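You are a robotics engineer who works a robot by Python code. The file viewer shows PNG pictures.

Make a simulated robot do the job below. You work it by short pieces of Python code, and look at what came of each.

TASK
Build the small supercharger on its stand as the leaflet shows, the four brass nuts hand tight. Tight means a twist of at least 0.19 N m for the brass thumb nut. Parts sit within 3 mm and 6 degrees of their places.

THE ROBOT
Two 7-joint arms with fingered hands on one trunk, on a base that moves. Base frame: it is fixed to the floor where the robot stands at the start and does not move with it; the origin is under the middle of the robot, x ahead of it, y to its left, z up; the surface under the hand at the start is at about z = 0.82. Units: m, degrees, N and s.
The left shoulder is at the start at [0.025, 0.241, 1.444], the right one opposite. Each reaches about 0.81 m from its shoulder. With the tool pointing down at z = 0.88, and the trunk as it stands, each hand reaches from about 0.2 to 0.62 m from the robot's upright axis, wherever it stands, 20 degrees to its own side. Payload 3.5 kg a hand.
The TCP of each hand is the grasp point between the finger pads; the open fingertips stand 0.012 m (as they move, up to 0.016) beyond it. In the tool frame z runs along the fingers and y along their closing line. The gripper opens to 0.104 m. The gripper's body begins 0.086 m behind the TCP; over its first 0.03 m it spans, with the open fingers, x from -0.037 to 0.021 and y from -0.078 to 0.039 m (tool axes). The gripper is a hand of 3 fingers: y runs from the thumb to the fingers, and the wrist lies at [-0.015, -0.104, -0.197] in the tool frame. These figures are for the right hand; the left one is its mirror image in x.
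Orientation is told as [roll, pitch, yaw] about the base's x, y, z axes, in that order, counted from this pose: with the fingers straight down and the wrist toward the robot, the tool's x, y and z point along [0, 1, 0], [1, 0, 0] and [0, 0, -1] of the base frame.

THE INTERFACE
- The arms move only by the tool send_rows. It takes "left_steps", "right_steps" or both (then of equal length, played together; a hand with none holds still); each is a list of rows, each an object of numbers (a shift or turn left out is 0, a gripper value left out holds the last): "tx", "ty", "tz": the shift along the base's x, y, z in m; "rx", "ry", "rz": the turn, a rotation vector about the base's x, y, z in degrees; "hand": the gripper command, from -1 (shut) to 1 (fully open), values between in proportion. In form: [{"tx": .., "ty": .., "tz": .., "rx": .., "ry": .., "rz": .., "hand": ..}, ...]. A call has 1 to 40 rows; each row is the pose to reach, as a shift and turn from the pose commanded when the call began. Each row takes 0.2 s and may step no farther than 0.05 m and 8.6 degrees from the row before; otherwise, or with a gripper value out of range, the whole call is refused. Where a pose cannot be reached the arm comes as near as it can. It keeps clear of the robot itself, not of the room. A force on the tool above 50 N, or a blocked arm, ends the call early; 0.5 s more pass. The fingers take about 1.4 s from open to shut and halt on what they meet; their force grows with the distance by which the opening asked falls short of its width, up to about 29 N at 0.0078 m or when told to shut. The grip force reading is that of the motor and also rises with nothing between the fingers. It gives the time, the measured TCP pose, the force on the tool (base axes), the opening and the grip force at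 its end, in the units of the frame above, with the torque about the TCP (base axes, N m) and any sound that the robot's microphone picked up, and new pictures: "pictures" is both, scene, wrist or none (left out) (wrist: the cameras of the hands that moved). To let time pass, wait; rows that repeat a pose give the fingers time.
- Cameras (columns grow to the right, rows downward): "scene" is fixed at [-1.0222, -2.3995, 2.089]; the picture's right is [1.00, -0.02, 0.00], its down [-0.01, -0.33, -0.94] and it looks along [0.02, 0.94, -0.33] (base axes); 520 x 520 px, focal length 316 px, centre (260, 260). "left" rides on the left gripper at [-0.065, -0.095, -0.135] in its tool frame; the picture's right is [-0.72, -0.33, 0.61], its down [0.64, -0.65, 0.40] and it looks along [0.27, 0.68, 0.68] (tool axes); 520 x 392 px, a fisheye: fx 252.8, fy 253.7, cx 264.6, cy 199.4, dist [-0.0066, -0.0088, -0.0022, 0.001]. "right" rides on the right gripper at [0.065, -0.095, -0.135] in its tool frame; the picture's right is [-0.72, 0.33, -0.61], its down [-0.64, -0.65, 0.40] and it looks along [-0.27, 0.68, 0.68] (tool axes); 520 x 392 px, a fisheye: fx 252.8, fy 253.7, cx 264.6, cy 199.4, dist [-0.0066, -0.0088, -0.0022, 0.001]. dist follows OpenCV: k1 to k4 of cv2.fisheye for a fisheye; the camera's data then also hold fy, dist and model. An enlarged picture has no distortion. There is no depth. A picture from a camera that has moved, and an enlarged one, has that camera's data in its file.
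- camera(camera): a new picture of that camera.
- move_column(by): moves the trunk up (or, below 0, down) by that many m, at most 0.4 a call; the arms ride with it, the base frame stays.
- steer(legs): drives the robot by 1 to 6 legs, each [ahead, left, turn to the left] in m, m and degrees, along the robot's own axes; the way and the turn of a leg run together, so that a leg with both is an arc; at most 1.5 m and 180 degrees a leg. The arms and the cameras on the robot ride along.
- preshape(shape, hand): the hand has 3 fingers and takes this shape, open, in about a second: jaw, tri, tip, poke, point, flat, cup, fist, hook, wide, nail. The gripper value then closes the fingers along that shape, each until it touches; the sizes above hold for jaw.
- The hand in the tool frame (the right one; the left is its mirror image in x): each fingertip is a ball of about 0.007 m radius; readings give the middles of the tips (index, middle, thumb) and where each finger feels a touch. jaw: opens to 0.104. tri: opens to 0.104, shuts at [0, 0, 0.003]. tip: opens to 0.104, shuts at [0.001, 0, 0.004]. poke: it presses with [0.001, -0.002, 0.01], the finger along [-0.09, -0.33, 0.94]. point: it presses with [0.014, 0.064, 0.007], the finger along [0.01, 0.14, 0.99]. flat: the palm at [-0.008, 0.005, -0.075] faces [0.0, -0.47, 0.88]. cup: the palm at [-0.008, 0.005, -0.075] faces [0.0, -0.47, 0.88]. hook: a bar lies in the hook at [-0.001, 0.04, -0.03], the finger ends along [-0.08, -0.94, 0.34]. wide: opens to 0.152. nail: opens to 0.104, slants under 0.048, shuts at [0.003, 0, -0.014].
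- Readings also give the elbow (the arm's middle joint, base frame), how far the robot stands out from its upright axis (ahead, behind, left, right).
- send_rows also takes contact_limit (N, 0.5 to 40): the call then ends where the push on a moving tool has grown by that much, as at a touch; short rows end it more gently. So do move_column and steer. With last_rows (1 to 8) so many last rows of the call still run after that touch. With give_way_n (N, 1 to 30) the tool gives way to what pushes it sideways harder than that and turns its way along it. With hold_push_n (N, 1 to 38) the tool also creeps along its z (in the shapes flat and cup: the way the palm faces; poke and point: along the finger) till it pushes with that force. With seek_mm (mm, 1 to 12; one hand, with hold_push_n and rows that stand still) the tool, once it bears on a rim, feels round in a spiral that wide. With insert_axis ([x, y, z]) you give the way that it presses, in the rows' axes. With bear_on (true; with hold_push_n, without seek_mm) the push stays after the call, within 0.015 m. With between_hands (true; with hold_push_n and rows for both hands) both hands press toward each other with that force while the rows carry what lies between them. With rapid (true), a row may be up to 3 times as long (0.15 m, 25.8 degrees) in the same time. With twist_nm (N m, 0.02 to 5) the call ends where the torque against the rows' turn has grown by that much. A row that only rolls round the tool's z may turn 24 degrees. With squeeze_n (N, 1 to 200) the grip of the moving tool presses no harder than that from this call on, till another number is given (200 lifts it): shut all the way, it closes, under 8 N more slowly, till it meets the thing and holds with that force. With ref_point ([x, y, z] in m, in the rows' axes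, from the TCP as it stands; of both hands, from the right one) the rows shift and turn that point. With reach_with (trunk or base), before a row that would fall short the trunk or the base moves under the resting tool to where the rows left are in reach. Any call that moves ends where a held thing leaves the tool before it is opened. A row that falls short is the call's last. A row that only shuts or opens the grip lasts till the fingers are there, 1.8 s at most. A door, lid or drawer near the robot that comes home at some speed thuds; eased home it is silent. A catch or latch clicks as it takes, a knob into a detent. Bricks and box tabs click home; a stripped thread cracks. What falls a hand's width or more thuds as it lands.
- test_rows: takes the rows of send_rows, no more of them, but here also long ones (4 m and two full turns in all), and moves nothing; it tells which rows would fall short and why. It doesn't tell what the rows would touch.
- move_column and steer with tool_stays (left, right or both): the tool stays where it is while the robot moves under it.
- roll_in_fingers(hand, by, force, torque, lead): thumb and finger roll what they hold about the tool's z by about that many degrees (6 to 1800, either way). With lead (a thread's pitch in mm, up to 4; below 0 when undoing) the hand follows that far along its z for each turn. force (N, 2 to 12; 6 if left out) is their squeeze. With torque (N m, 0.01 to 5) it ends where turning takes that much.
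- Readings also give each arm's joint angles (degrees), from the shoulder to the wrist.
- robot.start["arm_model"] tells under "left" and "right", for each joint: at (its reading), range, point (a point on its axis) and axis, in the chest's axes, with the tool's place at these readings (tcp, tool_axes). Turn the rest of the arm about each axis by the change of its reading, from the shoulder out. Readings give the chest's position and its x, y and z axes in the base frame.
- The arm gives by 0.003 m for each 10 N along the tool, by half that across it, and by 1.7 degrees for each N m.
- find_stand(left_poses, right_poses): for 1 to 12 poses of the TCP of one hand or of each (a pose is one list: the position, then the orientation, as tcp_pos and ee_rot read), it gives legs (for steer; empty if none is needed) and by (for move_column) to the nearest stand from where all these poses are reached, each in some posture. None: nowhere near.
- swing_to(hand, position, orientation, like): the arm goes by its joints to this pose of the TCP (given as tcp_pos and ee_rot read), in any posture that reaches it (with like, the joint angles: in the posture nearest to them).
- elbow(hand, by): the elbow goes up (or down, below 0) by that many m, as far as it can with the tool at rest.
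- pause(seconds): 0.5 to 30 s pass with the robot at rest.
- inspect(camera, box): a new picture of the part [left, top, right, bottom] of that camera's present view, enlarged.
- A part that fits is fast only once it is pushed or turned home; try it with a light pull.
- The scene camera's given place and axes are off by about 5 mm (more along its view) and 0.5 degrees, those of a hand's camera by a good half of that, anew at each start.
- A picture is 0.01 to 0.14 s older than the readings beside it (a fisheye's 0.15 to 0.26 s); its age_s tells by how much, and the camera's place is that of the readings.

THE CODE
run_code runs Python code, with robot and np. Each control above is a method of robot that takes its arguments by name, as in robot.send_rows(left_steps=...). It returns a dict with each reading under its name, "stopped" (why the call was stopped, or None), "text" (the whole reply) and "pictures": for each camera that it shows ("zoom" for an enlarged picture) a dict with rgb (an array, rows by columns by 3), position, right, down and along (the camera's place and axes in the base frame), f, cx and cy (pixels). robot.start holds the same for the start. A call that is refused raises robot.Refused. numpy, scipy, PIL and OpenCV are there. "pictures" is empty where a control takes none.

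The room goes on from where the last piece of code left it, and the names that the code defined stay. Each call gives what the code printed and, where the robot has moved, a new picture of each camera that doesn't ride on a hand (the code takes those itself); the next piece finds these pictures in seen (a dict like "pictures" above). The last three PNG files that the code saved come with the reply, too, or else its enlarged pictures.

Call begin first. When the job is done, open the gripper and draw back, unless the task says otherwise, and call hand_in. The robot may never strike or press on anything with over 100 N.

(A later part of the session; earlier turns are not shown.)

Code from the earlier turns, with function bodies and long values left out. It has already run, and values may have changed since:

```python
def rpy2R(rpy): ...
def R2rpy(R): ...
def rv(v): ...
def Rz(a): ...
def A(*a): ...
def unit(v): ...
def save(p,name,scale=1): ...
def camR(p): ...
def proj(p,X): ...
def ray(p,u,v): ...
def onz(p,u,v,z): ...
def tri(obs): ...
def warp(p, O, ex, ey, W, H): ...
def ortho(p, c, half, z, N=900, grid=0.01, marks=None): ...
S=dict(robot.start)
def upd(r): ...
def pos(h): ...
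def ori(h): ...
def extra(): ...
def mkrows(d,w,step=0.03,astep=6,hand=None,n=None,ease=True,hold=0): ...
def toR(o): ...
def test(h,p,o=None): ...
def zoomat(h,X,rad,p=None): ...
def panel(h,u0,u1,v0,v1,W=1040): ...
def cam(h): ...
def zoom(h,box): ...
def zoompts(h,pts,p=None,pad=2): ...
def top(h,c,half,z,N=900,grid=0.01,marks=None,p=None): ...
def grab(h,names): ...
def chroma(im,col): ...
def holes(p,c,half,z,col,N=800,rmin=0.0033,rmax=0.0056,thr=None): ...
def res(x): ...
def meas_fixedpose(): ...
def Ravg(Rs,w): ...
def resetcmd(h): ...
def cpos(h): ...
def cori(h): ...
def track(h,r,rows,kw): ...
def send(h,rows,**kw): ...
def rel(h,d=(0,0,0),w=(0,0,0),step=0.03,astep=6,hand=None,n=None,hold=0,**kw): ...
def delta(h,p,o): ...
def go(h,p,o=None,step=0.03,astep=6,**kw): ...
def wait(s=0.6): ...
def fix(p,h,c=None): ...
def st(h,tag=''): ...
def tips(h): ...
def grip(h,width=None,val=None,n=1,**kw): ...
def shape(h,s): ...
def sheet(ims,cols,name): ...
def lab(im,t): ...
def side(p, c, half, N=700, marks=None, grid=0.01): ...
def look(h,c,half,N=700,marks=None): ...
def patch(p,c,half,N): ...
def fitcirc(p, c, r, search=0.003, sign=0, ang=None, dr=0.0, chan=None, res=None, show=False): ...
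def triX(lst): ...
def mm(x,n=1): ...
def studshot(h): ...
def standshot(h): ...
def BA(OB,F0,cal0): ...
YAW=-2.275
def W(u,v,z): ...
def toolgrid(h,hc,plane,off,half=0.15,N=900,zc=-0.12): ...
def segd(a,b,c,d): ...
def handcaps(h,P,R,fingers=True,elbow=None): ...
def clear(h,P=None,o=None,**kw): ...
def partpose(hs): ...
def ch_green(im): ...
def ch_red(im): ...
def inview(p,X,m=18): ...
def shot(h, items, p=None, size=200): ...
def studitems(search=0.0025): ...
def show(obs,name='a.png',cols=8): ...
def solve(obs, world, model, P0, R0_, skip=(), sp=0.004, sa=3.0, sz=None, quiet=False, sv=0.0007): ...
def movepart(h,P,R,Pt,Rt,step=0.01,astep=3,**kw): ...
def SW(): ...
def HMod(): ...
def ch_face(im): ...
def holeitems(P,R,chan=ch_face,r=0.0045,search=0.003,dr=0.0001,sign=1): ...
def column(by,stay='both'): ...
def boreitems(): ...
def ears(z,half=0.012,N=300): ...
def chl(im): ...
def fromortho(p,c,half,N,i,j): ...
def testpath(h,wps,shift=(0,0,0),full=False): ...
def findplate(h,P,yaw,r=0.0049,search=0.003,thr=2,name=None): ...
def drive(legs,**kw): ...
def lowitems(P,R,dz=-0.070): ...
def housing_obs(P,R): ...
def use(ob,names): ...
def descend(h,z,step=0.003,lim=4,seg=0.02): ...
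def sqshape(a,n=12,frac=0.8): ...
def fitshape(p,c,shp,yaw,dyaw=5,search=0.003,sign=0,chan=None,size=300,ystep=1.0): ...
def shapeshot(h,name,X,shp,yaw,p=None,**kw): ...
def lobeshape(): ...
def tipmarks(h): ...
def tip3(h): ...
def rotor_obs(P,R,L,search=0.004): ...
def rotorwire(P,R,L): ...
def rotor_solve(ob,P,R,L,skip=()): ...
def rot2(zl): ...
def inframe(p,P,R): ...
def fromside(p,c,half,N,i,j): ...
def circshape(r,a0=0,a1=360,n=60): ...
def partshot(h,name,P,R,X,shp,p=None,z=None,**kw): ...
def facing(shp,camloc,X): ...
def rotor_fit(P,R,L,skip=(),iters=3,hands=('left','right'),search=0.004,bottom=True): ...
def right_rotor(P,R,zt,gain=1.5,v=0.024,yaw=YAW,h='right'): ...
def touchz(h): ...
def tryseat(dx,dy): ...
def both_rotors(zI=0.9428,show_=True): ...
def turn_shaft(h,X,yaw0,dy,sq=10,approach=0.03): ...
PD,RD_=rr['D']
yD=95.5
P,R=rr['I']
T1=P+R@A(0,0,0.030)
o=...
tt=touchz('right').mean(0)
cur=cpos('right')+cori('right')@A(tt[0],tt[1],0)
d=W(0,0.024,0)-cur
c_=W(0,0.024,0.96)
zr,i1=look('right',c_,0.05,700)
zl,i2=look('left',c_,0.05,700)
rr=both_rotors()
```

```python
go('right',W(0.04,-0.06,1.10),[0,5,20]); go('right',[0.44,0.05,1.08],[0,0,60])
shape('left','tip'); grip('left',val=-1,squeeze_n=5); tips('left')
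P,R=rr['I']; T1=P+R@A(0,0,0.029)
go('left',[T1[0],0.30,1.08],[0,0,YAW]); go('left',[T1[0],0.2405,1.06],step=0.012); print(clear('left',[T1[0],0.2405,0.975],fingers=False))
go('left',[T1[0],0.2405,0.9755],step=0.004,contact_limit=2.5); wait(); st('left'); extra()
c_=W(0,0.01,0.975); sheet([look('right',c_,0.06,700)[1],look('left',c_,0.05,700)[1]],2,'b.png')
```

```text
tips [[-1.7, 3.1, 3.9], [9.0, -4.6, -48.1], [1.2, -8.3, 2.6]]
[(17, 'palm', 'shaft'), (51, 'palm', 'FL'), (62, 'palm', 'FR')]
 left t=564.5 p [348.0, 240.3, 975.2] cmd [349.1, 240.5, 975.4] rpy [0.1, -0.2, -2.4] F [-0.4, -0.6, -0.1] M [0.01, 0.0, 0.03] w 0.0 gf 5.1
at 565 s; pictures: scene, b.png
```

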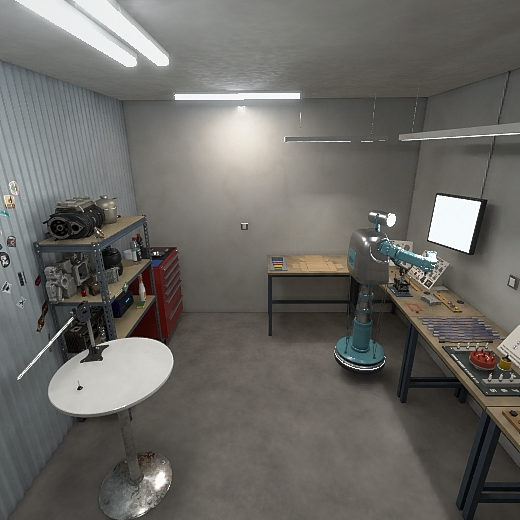

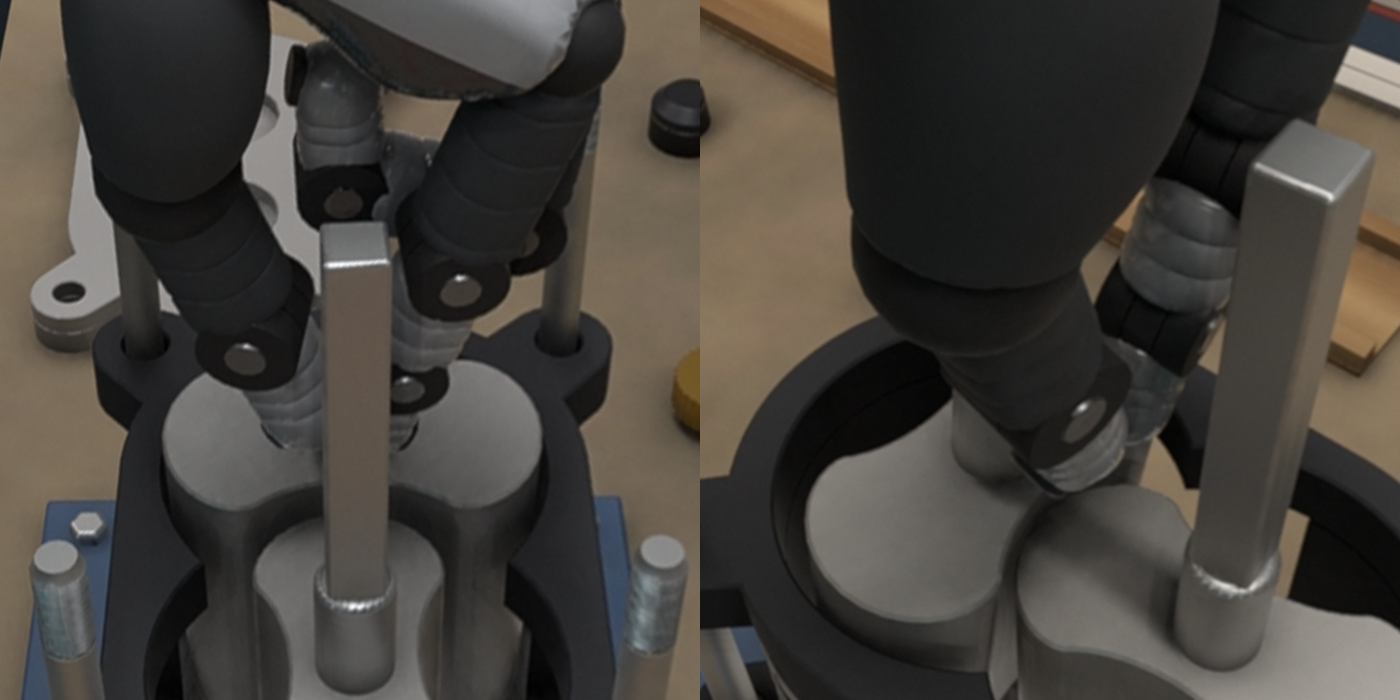

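```python
rel('left',[0.003,0.003,0],step=0.002)
ims=[]; Yg=A(0.3495,0.2616,0.9425)
for k in range(7):
    rel('left',[0.0001,0.003,0],step=0.001,contact_limit=6); wait(0.5)
    o=shapeshot('right','lobe',Yg,lobeshape(),-2,dyaw=8,search=0.005,ystep=2); Yg=o['Y']; ims.append(o['vis'])
    print(mm(cpos('left')),S['left_wrist_force'],mm(o['Y']),round(o['yaw'],1),round(o['sc'],1),mm(touchz('left')),[l for l in S['text'].split('\n') if 'sound' in l or 'hear' in l])
    if S['stopped'] or o['Y'][1]<0.259: break
sheet(ims,4,'a.png')
c_=W(0,0.02,0.96); sheet([look('right',c_,0.06,700)[1],look('left',c_,0.05,700)[1]],2,'b.png')
```

```text
[352.2, 246.5, 975.4] [-0.6, 0.3, -0.5] [350.7, 262.7, 942.5] -5.6 2.6 [] []
[352.3, 249.5, 975.4] [0.3, 0.4, -0.3] [350.9, 265.3, 942.5] -4.0 2.7 [] []
[352.4, 252.5, 975.4] [0.0, -0.9, -0.2] [351.2, 268.5, 942.5] -3.2 3.2 [] []
[352.5, 255.5, 975.4] [0.2, 0.8, -0.5] [351.1, 270.5, 942.5] -2.4 3.7 [] []
[352.6, 258.5, 975.4] [-0.5, 0.5, -0.7] [350.8, 272.1, 942.5] -2.0 3.5 [] []
[352.7, 261.5, 975.4] [0.2, -2.2, 1.0] [350.9, 272.9, 942.5] -1.6 3.3 [] []
[352.8, 264.5, 975.4] [9.4, -13.3, -5.7] [349.8, 271.4, 942.5] 0.8 2.2 [] []
at 579 s; pictures: scene, a.png, b.png
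```

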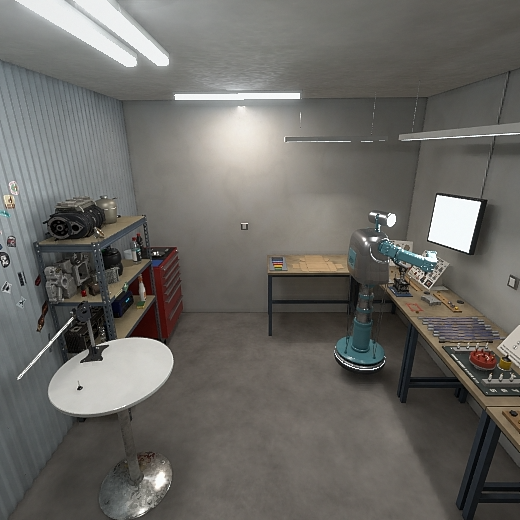

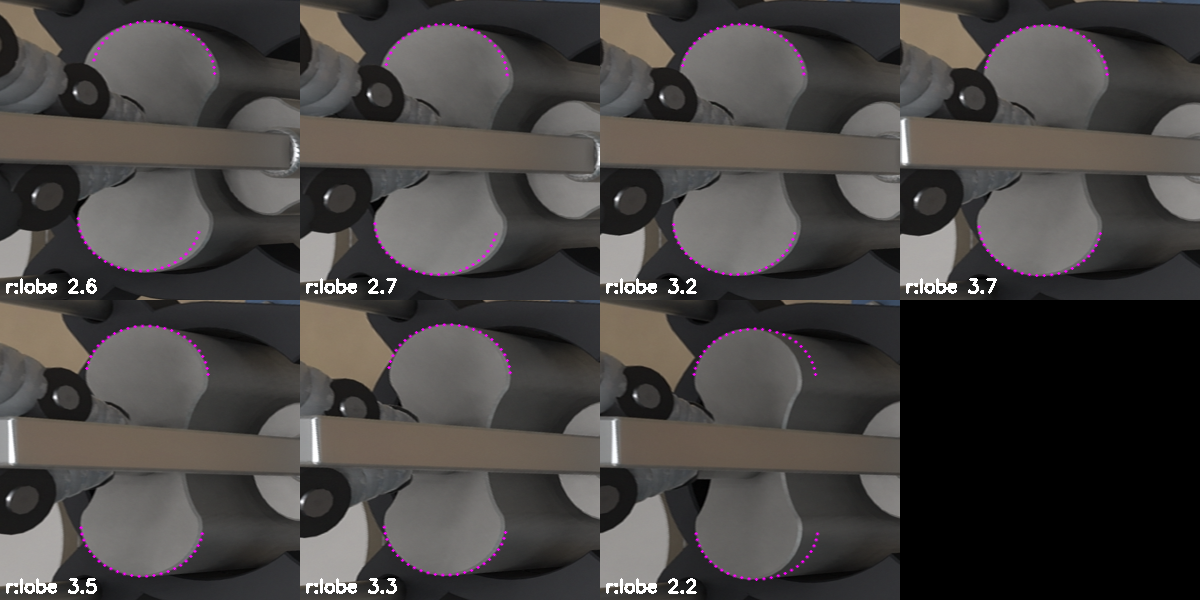

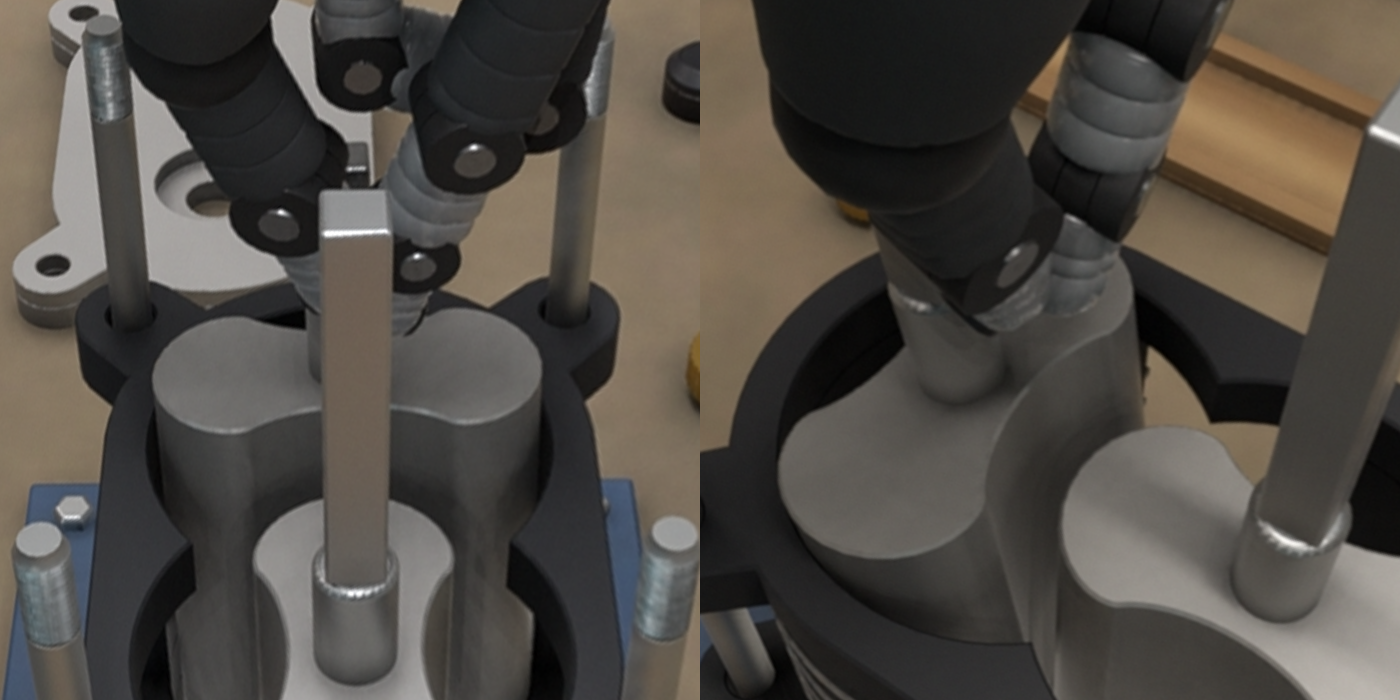

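```python
rel('left',[-0.001,-0.008,0],step=0.002); st('left'); extra()
rel('left',[0,-0.012,0],step=0.003); rel('left',[0,0,0.08],step=0.012); go('left',[0.45,0.40,1.10],[0,10,-60]); go('right',W(0.02,0.0,1.075),[0,10,5]); wait()
c_=W(0,0.024,0.97); zr,i1=look('right',c_,0.05,700); zl,i2=look('left',c_,0.05,700); sheet([i1,i2],2,'b.png')
```

```text
left t=580.2 p [351.2, 256.6, 974.7] cmd [351.7, 256.5, 975.3] rpy [0.2, 0.0, -2.4] F [0.5, -0.5, -0.2] M [-0.01, -0.01, 0.02] w 0.0 gf 4.8 
   > left joints allow a turn about the tool's z of: [260.0, -40.0]
at 589 s; pictures: scene, b.png
```

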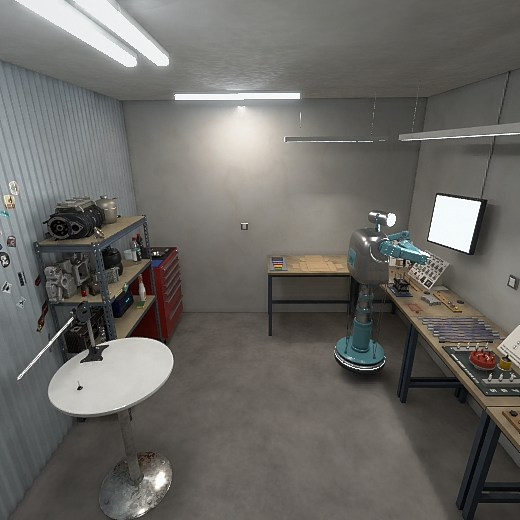

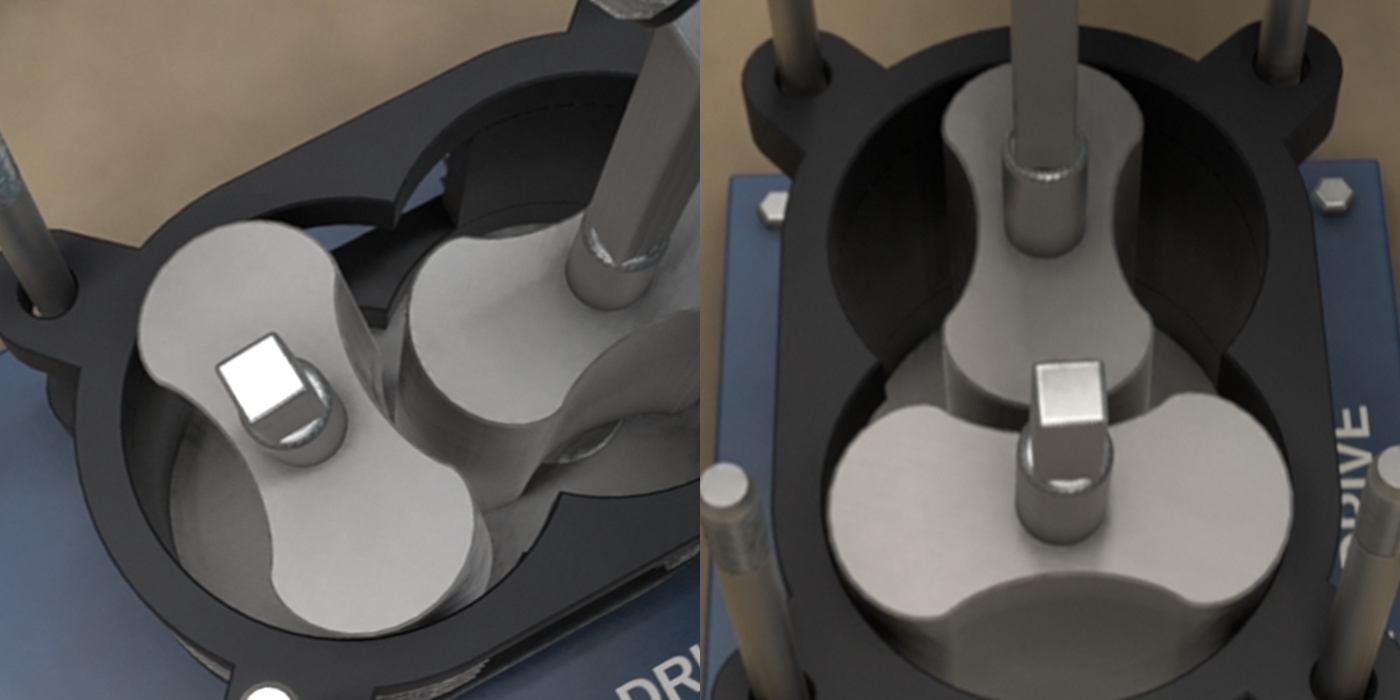

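```python
T1,e1=triX([fromside(zr,c_,0.05,700,261,378),fromside(zl,c_,0.05,700,369,394)]); print(mm(T1),mm(e1))
R=rv([-6,0,0])@Rz(-1); P,R=rotor_fit(T1-R@A(0,0,0.0445),R,0.0445,bottom=False,iters=4,search=0.003,skip=['r:sFR'])
```

```text
[349.0, 278.3, 983.6] [0.7, 0.7]
  res {'l:sFR': 0.3, 'l:sNR': 0.4, 'l:sFL': 0.2, 'l:sNL': 0.2, 'r:sNR': 0.3, 'r:sFL': 0.5, 'r:sNL': 0.2, 'l:lobe': 1.7, 'l:sq': 1.7, 'r:lobe': 1.5, 'r:sq': 1.5}
  view err [('left', [0.4, -0.9, 0.4]), ('right', [-0.3, 0.2, 0.3])]
  part [349.35, 272.6, 942.35] rot [-7.91 -0.57  0.12] sd [0.21, 0.27, 0.6] [0.32 0.34 0.05]
  dyaw [-0.8, 0.4, 0.8, -0.4] journal [350.3, 260.1, 852.2] axis [-0.58  7.88]
at 589 s; pictures: a.png
```

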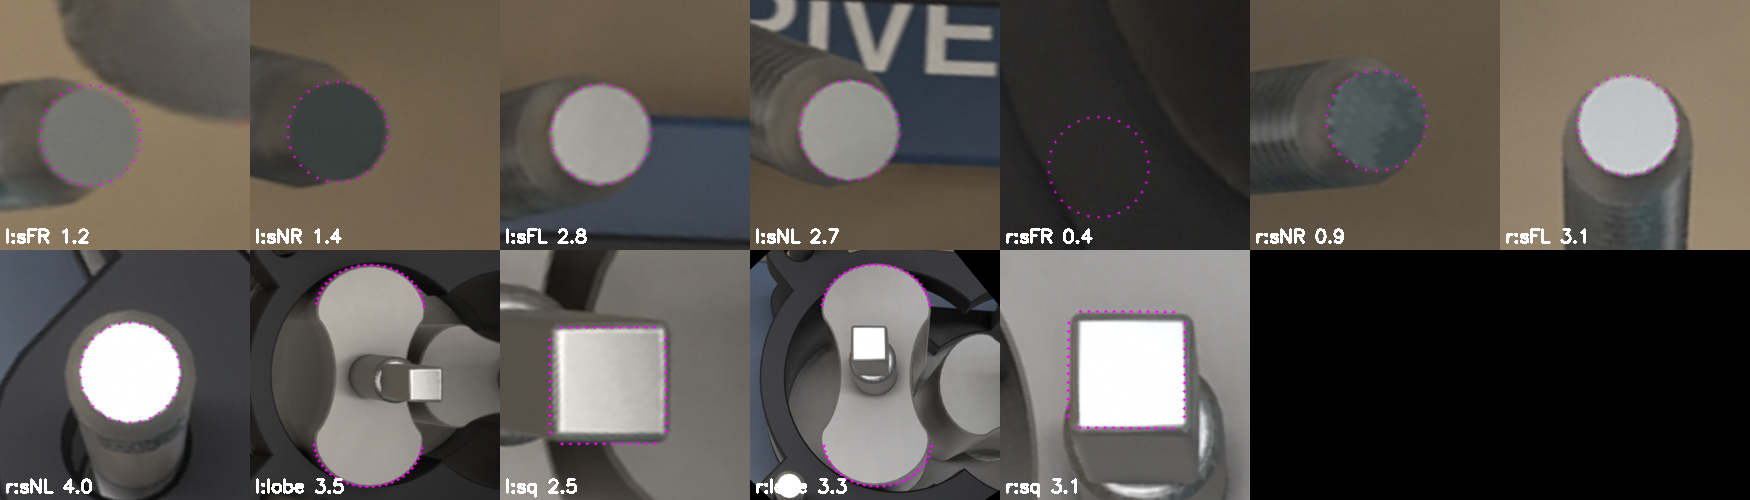

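```python
grip('right',val=-1,squeeze_n=5); tips('right')
go('right',[0.3518,0.293,1.06],[0,0,YAW],step=0.015); go('right',[0.3518,0.293,1.01],step=0.008,contact_limit=2.5)
go('right',[0.3518,0.2925,0.978],step=0.003,contact_limit=2.5); wait(); st('right'); extra()
go('left',[0.50,0.36,1.10],[0,15,-85]); wait()
c_=W(0,0.03,0.97); sheet([look('right',c_,0.05,700)[1],look('left',c_,0.06,700)[1]],2,'b.png')
```

```text
tips [[1.4, 5.8, 3.6], [-9.0, -2.9, -47.8], [-0.1, -6.2, 2.5]]
 right t=597.9 p [352.1, 293.0, 978.9] cmd [351.9, 292.6, 978.2] rpy [-0.2, 0.3, -2.2] F [-1.1, -0.5, 0.1] M [0.0, 0.01, -0.01] w 0.0001 gf 5.0
at 600 s; pictures: scene, b.png
```

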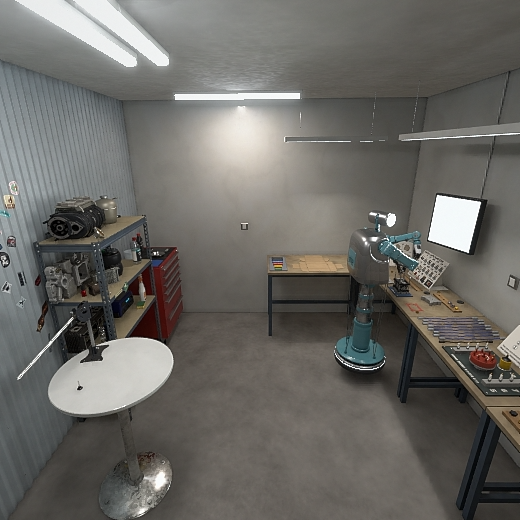

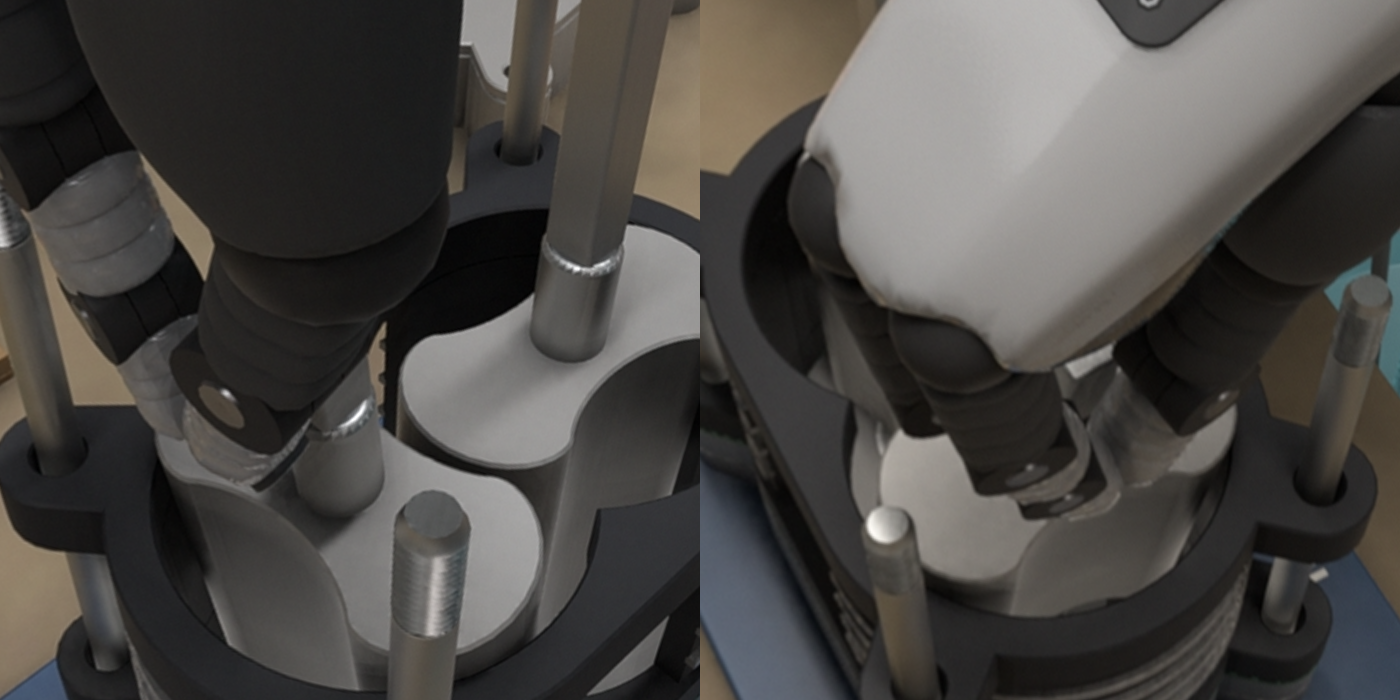

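```python
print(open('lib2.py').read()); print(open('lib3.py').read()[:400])
import inspect as _i
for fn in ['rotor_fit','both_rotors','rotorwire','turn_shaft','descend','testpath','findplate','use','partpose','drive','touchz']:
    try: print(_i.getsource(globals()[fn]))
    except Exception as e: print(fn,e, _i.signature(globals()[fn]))
st('left');st('right')
a=look('left',W(0,0.01,0.96),0.08,600)[1]; b=look('right',W(0,0.01,0.96),0.08,600)[1]
sheet([a,b],2,'a.png')
```

```text
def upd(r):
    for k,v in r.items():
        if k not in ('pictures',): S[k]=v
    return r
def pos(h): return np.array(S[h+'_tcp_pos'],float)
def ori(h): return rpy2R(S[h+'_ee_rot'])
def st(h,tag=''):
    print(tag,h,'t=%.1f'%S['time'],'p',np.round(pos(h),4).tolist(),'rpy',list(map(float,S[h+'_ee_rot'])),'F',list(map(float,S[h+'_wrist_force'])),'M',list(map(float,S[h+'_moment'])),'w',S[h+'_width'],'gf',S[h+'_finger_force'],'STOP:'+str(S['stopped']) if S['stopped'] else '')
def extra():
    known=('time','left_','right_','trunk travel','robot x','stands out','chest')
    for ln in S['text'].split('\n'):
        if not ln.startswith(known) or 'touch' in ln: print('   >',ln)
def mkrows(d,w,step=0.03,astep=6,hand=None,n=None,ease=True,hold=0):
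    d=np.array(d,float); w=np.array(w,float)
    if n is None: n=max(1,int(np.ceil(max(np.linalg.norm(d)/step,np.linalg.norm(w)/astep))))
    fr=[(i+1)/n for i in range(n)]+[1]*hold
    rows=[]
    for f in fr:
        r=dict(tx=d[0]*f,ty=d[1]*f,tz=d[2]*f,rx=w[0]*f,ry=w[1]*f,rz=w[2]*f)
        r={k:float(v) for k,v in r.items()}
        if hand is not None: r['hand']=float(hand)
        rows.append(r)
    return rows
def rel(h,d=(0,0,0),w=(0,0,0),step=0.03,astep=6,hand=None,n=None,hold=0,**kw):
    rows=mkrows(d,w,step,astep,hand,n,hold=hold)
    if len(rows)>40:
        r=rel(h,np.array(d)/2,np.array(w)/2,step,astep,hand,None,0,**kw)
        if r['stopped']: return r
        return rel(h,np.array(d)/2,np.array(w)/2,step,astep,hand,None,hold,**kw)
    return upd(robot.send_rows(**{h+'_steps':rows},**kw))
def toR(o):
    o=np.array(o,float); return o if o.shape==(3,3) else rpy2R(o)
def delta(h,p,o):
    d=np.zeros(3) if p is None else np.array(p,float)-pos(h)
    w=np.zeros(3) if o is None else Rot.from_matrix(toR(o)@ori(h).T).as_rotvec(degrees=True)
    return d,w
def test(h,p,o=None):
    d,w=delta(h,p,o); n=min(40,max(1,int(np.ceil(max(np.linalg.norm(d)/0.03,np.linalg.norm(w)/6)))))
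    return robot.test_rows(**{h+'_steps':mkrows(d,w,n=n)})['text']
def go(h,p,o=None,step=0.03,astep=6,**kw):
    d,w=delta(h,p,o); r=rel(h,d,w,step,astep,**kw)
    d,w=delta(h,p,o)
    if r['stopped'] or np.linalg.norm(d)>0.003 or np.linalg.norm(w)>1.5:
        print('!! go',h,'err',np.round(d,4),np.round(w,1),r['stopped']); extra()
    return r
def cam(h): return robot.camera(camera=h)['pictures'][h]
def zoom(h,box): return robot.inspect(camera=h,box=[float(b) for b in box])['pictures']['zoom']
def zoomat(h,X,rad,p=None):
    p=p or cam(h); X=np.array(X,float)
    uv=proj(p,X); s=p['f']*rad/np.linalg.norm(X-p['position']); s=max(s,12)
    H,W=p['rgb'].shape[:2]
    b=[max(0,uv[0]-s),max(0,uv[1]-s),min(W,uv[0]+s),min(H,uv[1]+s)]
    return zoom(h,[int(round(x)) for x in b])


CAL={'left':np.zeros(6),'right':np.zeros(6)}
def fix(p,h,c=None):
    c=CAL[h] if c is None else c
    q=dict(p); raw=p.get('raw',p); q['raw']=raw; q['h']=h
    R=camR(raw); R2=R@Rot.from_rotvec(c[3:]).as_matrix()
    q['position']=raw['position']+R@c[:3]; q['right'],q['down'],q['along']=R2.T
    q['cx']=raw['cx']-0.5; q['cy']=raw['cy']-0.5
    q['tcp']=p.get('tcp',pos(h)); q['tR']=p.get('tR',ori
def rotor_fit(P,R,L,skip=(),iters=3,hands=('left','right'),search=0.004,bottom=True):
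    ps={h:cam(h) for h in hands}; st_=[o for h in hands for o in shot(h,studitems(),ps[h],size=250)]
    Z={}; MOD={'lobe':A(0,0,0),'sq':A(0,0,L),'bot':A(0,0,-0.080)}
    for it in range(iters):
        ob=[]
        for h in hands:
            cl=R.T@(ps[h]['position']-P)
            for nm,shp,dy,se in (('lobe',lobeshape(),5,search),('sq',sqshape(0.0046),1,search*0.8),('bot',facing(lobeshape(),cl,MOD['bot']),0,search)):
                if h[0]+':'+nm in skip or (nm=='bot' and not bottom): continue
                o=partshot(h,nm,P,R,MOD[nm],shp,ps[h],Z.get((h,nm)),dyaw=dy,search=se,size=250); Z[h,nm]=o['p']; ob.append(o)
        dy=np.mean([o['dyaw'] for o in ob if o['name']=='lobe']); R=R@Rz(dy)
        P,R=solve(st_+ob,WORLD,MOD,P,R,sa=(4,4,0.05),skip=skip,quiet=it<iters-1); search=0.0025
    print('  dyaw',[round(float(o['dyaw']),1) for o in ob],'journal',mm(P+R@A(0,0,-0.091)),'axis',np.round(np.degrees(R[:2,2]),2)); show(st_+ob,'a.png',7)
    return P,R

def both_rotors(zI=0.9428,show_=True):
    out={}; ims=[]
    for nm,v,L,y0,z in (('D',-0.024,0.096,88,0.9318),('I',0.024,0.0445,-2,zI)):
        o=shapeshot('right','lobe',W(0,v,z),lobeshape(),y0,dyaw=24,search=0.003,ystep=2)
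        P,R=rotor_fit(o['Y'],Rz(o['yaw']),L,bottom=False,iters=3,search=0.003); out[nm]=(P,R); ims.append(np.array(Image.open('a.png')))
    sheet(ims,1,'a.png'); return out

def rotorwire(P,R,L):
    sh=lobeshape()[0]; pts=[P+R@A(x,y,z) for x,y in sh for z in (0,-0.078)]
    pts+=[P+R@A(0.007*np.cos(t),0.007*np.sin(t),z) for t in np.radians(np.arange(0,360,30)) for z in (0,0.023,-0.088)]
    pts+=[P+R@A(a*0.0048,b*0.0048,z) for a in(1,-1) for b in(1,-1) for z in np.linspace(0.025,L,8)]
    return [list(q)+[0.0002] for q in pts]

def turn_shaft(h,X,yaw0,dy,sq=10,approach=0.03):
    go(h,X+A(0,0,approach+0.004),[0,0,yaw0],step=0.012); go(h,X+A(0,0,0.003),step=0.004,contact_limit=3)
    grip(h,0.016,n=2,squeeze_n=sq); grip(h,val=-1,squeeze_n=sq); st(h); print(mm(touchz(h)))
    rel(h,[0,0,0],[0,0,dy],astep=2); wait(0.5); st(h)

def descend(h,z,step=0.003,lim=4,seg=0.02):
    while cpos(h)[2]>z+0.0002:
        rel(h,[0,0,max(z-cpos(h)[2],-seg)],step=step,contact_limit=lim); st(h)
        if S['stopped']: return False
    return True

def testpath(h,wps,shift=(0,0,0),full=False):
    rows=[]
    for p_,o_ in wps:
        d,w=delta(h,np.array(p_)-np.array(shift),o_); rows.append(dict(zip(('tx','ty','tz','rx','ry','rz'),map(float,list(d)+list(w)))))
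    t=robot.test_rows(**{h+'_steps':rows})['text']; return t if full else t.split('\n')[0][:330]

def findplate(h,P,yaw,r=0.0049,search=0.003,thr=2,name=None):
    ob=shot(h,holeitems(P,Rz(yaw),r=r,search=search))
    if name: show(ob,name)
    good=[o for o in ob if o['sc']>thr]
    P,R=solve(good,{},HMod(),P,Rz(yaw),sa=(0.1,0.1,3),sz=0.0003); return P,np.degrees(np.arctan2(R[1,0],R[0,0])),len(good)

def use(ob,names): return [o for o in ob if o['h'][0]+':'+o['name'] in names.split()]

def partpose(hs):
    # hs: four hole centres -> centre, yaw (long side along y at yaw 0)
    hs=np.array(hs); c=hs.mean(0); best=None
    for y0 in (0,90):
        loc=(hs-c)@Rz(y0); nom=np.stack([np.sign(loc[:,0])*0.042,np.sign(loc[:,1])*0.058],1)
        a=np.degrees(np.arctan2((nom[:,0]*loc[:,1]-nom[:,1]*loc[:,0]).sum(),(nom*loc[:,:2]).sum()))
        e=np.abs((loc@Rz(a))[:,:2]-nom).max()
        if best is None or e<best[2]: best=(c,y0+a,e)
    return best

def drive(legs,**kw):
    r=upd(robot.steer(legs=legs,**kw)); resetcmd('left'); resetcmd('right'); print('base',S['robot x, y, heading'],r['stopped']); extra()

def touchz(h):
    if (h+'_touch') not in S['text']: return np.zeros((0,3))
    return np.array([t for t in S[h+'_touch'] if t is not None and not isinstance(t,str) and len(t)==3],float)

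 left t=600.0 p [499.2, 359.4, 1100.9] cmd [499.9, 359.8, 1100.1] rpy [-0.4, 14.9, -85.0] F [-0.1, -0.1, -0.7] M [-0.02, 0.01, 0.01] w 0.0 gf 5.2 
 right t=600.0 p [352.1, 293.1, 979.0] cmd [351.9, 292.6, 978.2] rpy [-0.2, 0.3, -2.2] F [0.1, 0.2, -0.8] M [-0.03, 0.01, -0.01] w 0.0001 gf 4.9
at 600 s; pictures: a.png
```

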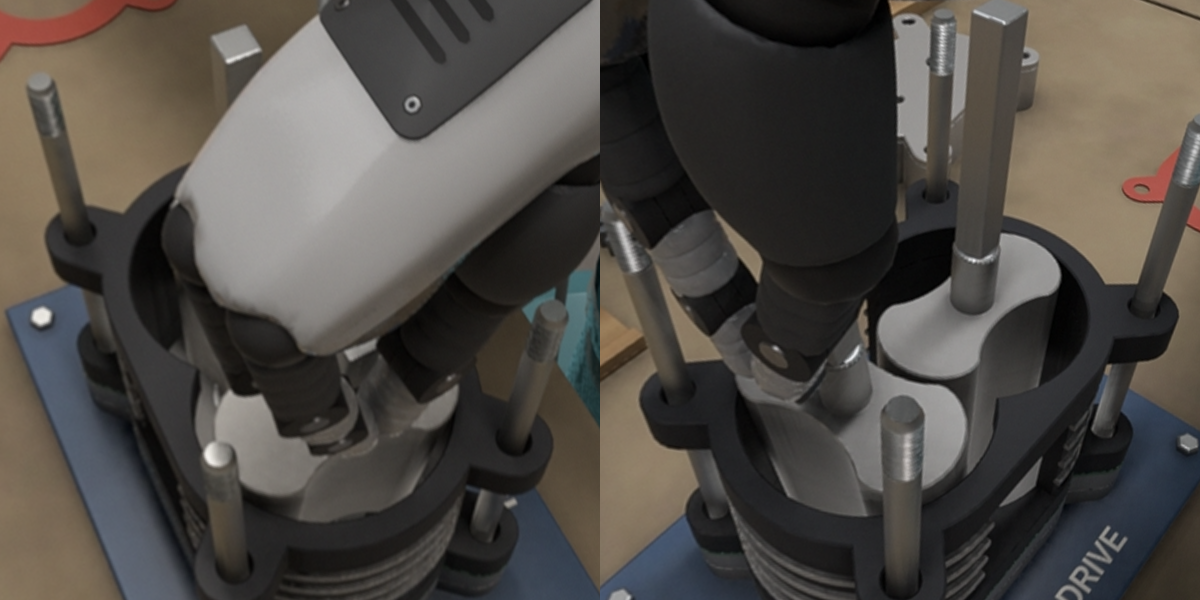

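```python
def lobetrack(h,X,yaw,search=0.006,dyaw=8):
    o=shapeshot(h,'lobe',X,lobeshape(),yaw,dyaw=dyaw,search=search,ystep=2); return o
ims=[]
for k in range(5):
    rel('right',[0,-0.0025,0],step=0.001,contact_limit=5); wait(0.5); st('right'); print(mm(touchz('right')))
    ims.append(look('right',W(0,0.024,0.95),0.055,400)[1])
    if S['stopped']: break
sheet(ims,3,'a.png')
```

```text
right t=601.5 p [350.7, 290.2, 977.7] cmd [351.9, 290.1, 978.2] rpy [-0.2, 0.3, -2.2] F [-0.6, 0.1, -0.3] M [0.02, 0.0, 0.02] w 0.0001 gf 4.1 
[]
 right t=603.0 p [352.7, 288.0, 977.9] cmd [351.9, 287.6, 978.2] rpy [-0.2, 0.3, -2.2] F [-0.9, 0.4, 0.2] M [-0.02, 0.02, -0.04] w 0.0001 gf 4.8 
[]
 right t=604.3 p [351.6, 285.5, 978.5] cmd [351.9, 285.1, 978.2] rpy [-0.3, 0.3, -2.3] F [0.2, -0.1, -0.5] M [-0.05, 0.0, -0.02] w 0.0001 gf 5.3 
[]
 right t=605.8 p [352.1, 283.7, 978.5] cmd [351.9, 282.6, 978.2] rpy [-0.3, 0.3, -2.3] F [0.7, 0.6, 0.0] M [0.02, 0.0, -0.01] w 0.0001 gf 4.8 
[]
 right t=607.2 p [351.9, 279.9, 979.0] cmd [351.9, 280.1, 978.2] rpy [-0.3, 0.3, -2.3] F [0.1, 1.0, -0.1] M [-0.05, -0.01, -0.01] w 0.0001 gf 5.1 
[]
at 607 s; pictures: scene, a.png
```

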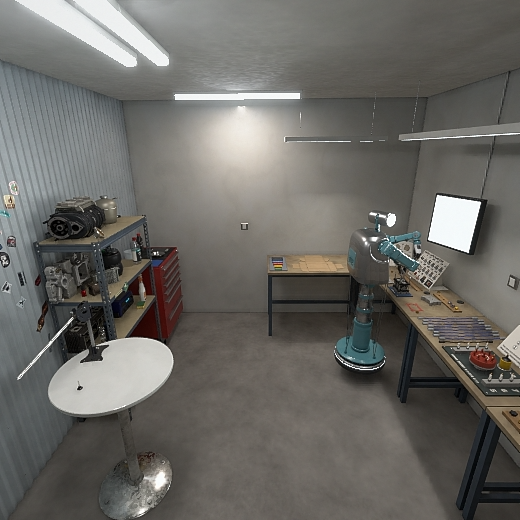

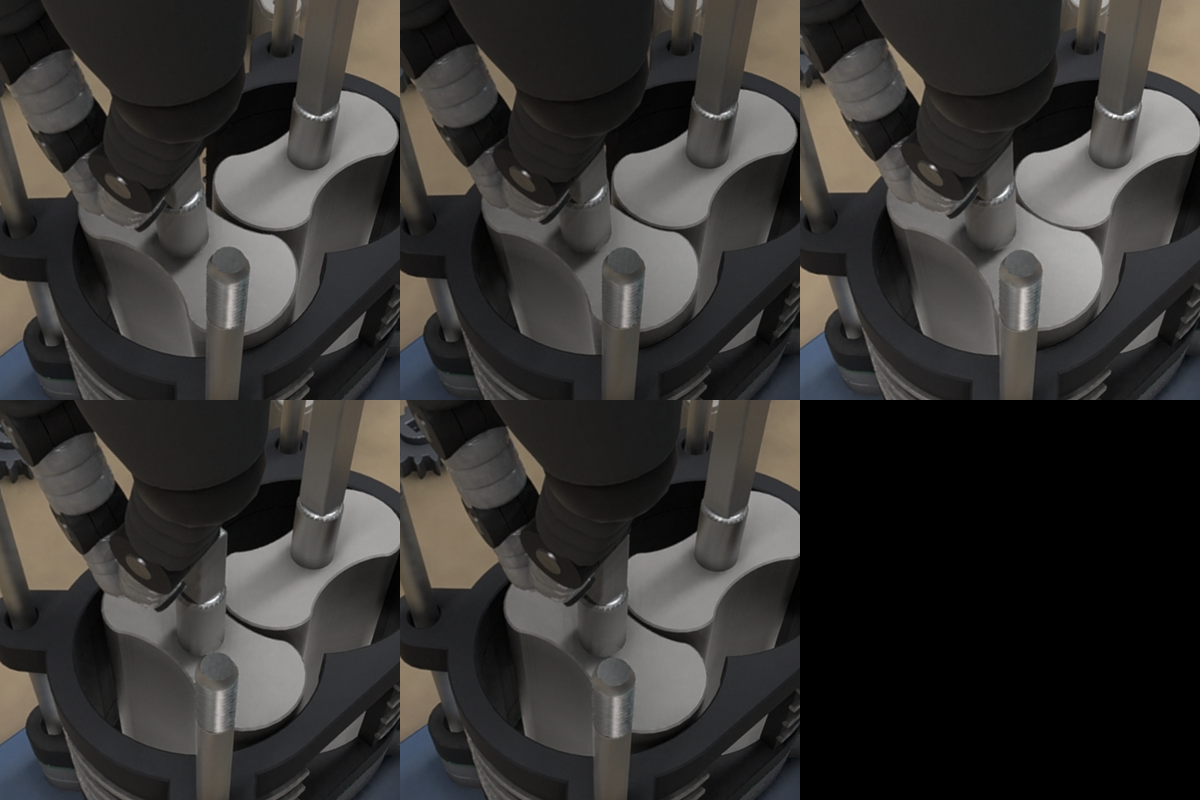

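```python
rel('right',[0,0.006,0.004],step=0.003); rel('right',[0,0,0.04],step=0.015)
go('right',W(0.02,0,1.075),[0,10,5],step=0.02); wait(0.8)
RT=both_rotors(zI=0.9318)
a=look('left',W(0,0.0,0.95),0.08,600)[1]; b=look('right',W(0,0.0,0.95),0.08,600)[1]
sheet([a,b],2,'b.png')
```

```text
res {'l:sFR': 0.2, 'l:sNR': 0.3, 'l:sFL': 0.5, 'l:sNL': 0.5, 'r:sFR': 0.4, 'r:sNR': 0.1, 'r:sFL': 0.4, 'r:sNL': 0.4, 'l:lobe': 1.3, 'l:sq': 0.7, 'r:lobe': 1.2, 'r:sq': 0.6}
  view err [('left', [-1.0, -0.3, 0.8]), ('right', [0.1, 0.1, 0.4])]
  part [348.2, 216.16, 932.72] rot [0.00e+00 2.00e-02 8.72e+01] sd [0.22, 0.28, 0.45] [0.17 0.16 0.05]
  dyaw [1.2, 1.8, -1.2, 0.6] journal [348.2, 216.1, 841.7] axis [0.   0.02]
  res {'l:sFR': 0.3, 'l:sNR': 0.2, 'l:sFL': 0.5, 'l:sNL': 0.4, 'r:sFR': 0.5, 'r:sNR': 0.2, 'r:sFL': 0.4, 'r:sNL': 0.4, 'l:lobe': 1.3, 'l:sq': 1.4, 'r:lobe': 1.2, 'r:sq': 1.3}
  view err [('left', [-0.8, -0.4, 0.7]), ('right', [-0.0, 0.2, 0.3])]
  part [349.94, 263.14, 932.14] rot [-0.05  0.21 -1.2 ] sd [0.22, 0.24, 0.54] [0.31 0.35 0.05]
  dyaw [-1.4, 1.2, 2.0, 1.8] journal [349.6, 263.1, 841.1] axis [0.21 0.05]
at 611 s; pictures: scene, a.png, b.png
```

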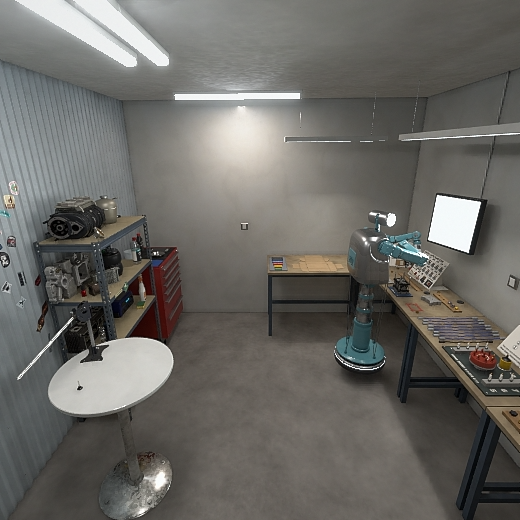

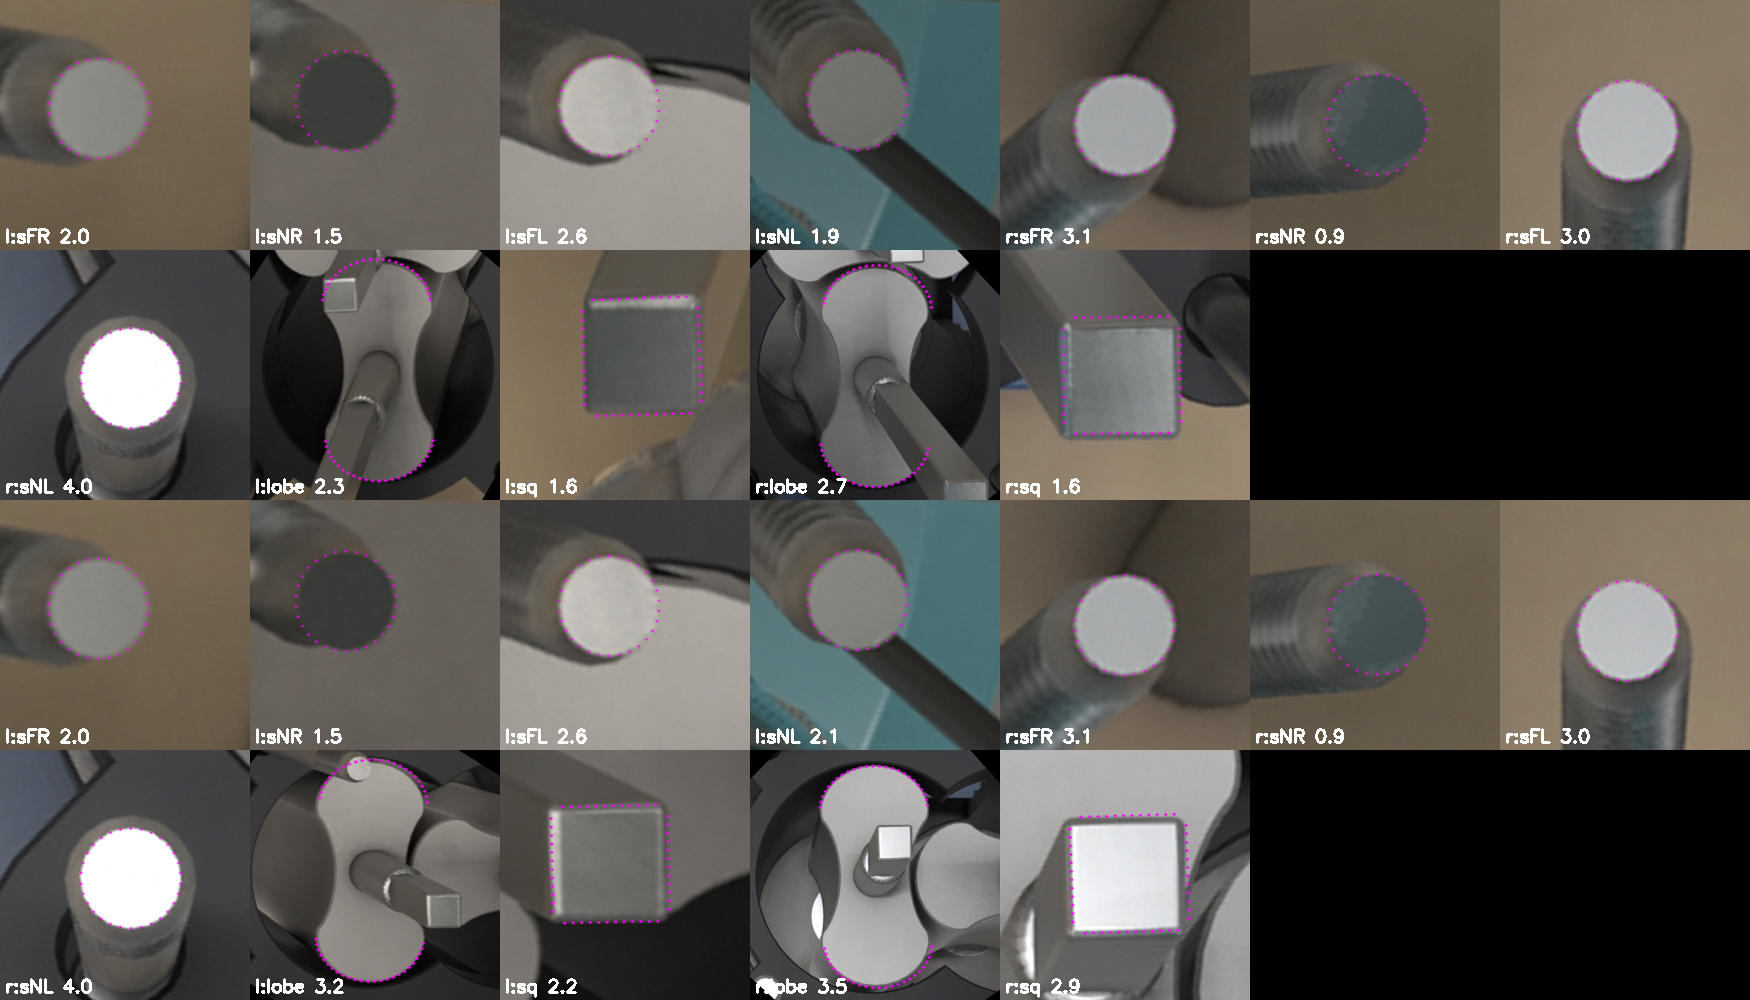

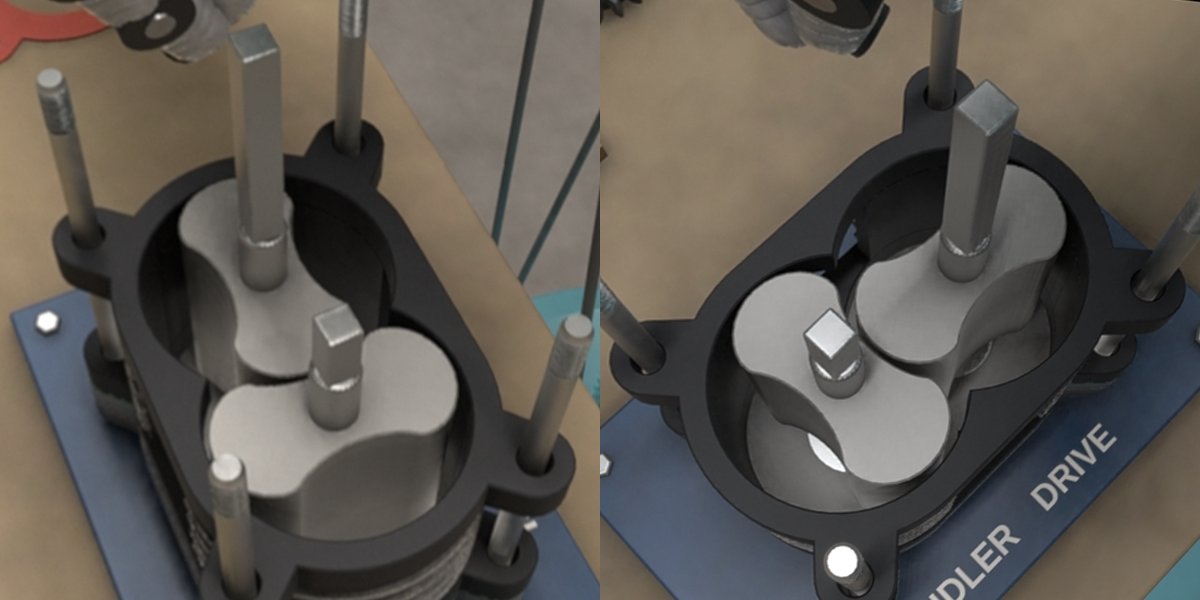

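```python
go('right',[0.36,0.05,1.12],[0,5,5],step=0.03)
go('left',[0.42,0.42,1.10],[0,5,-20],step=0.03)
drive([[0,0.25,0]])
st('left');st('right')
GB=partpose([A(.3358,.7551,.8209),A(.3256,.6395,.8209),A(.4195,.7476,.8209),A(.4092,.6321,.8209)]); print(GB)
print(testpath('left',[(A(0.335,0.70,0.92),[0,0,-5]),(A(0.335,0.70,0.82),[0,0,-5])]))
go('left',[0.36,0.69,0.93],[0,0,-5]); wait(0.6)
p,im=top('left',GB[0],0.09,0.8215,900); save(im,'a.png'); save(cam('left'),'b.png',2)
```

```text
base [-0.0049, 0.4117, 0.4] None
 left t=617.9 p [417.5, 670.4, 1099.9] cmd [417.5, 670.4, 1099.9] rpy [-0.1, 5.1, -19.8] F [0.3, 0.5, 0.1] M [0.0, -0.02, 0.0] w 0.0 gf 4.5 
 right t=617.9 p [358.9, 299.3, 1120.6] cmd [358.9, 299.3, 1120.6] rpy [0.2, 5.1, 5.2] F [0.3, 0.6, -0.5] M [-0.02, 0.01, -0.02] w 0.0001 gf 5.0 
(array([0.372525, 0.693575, 0.8209  ]), np.float64(-5.07616996682827), np.float64(4.3599380893918904e-05))
every row is in reach
at 620 s; pictures: scene, a.png, b.png
```

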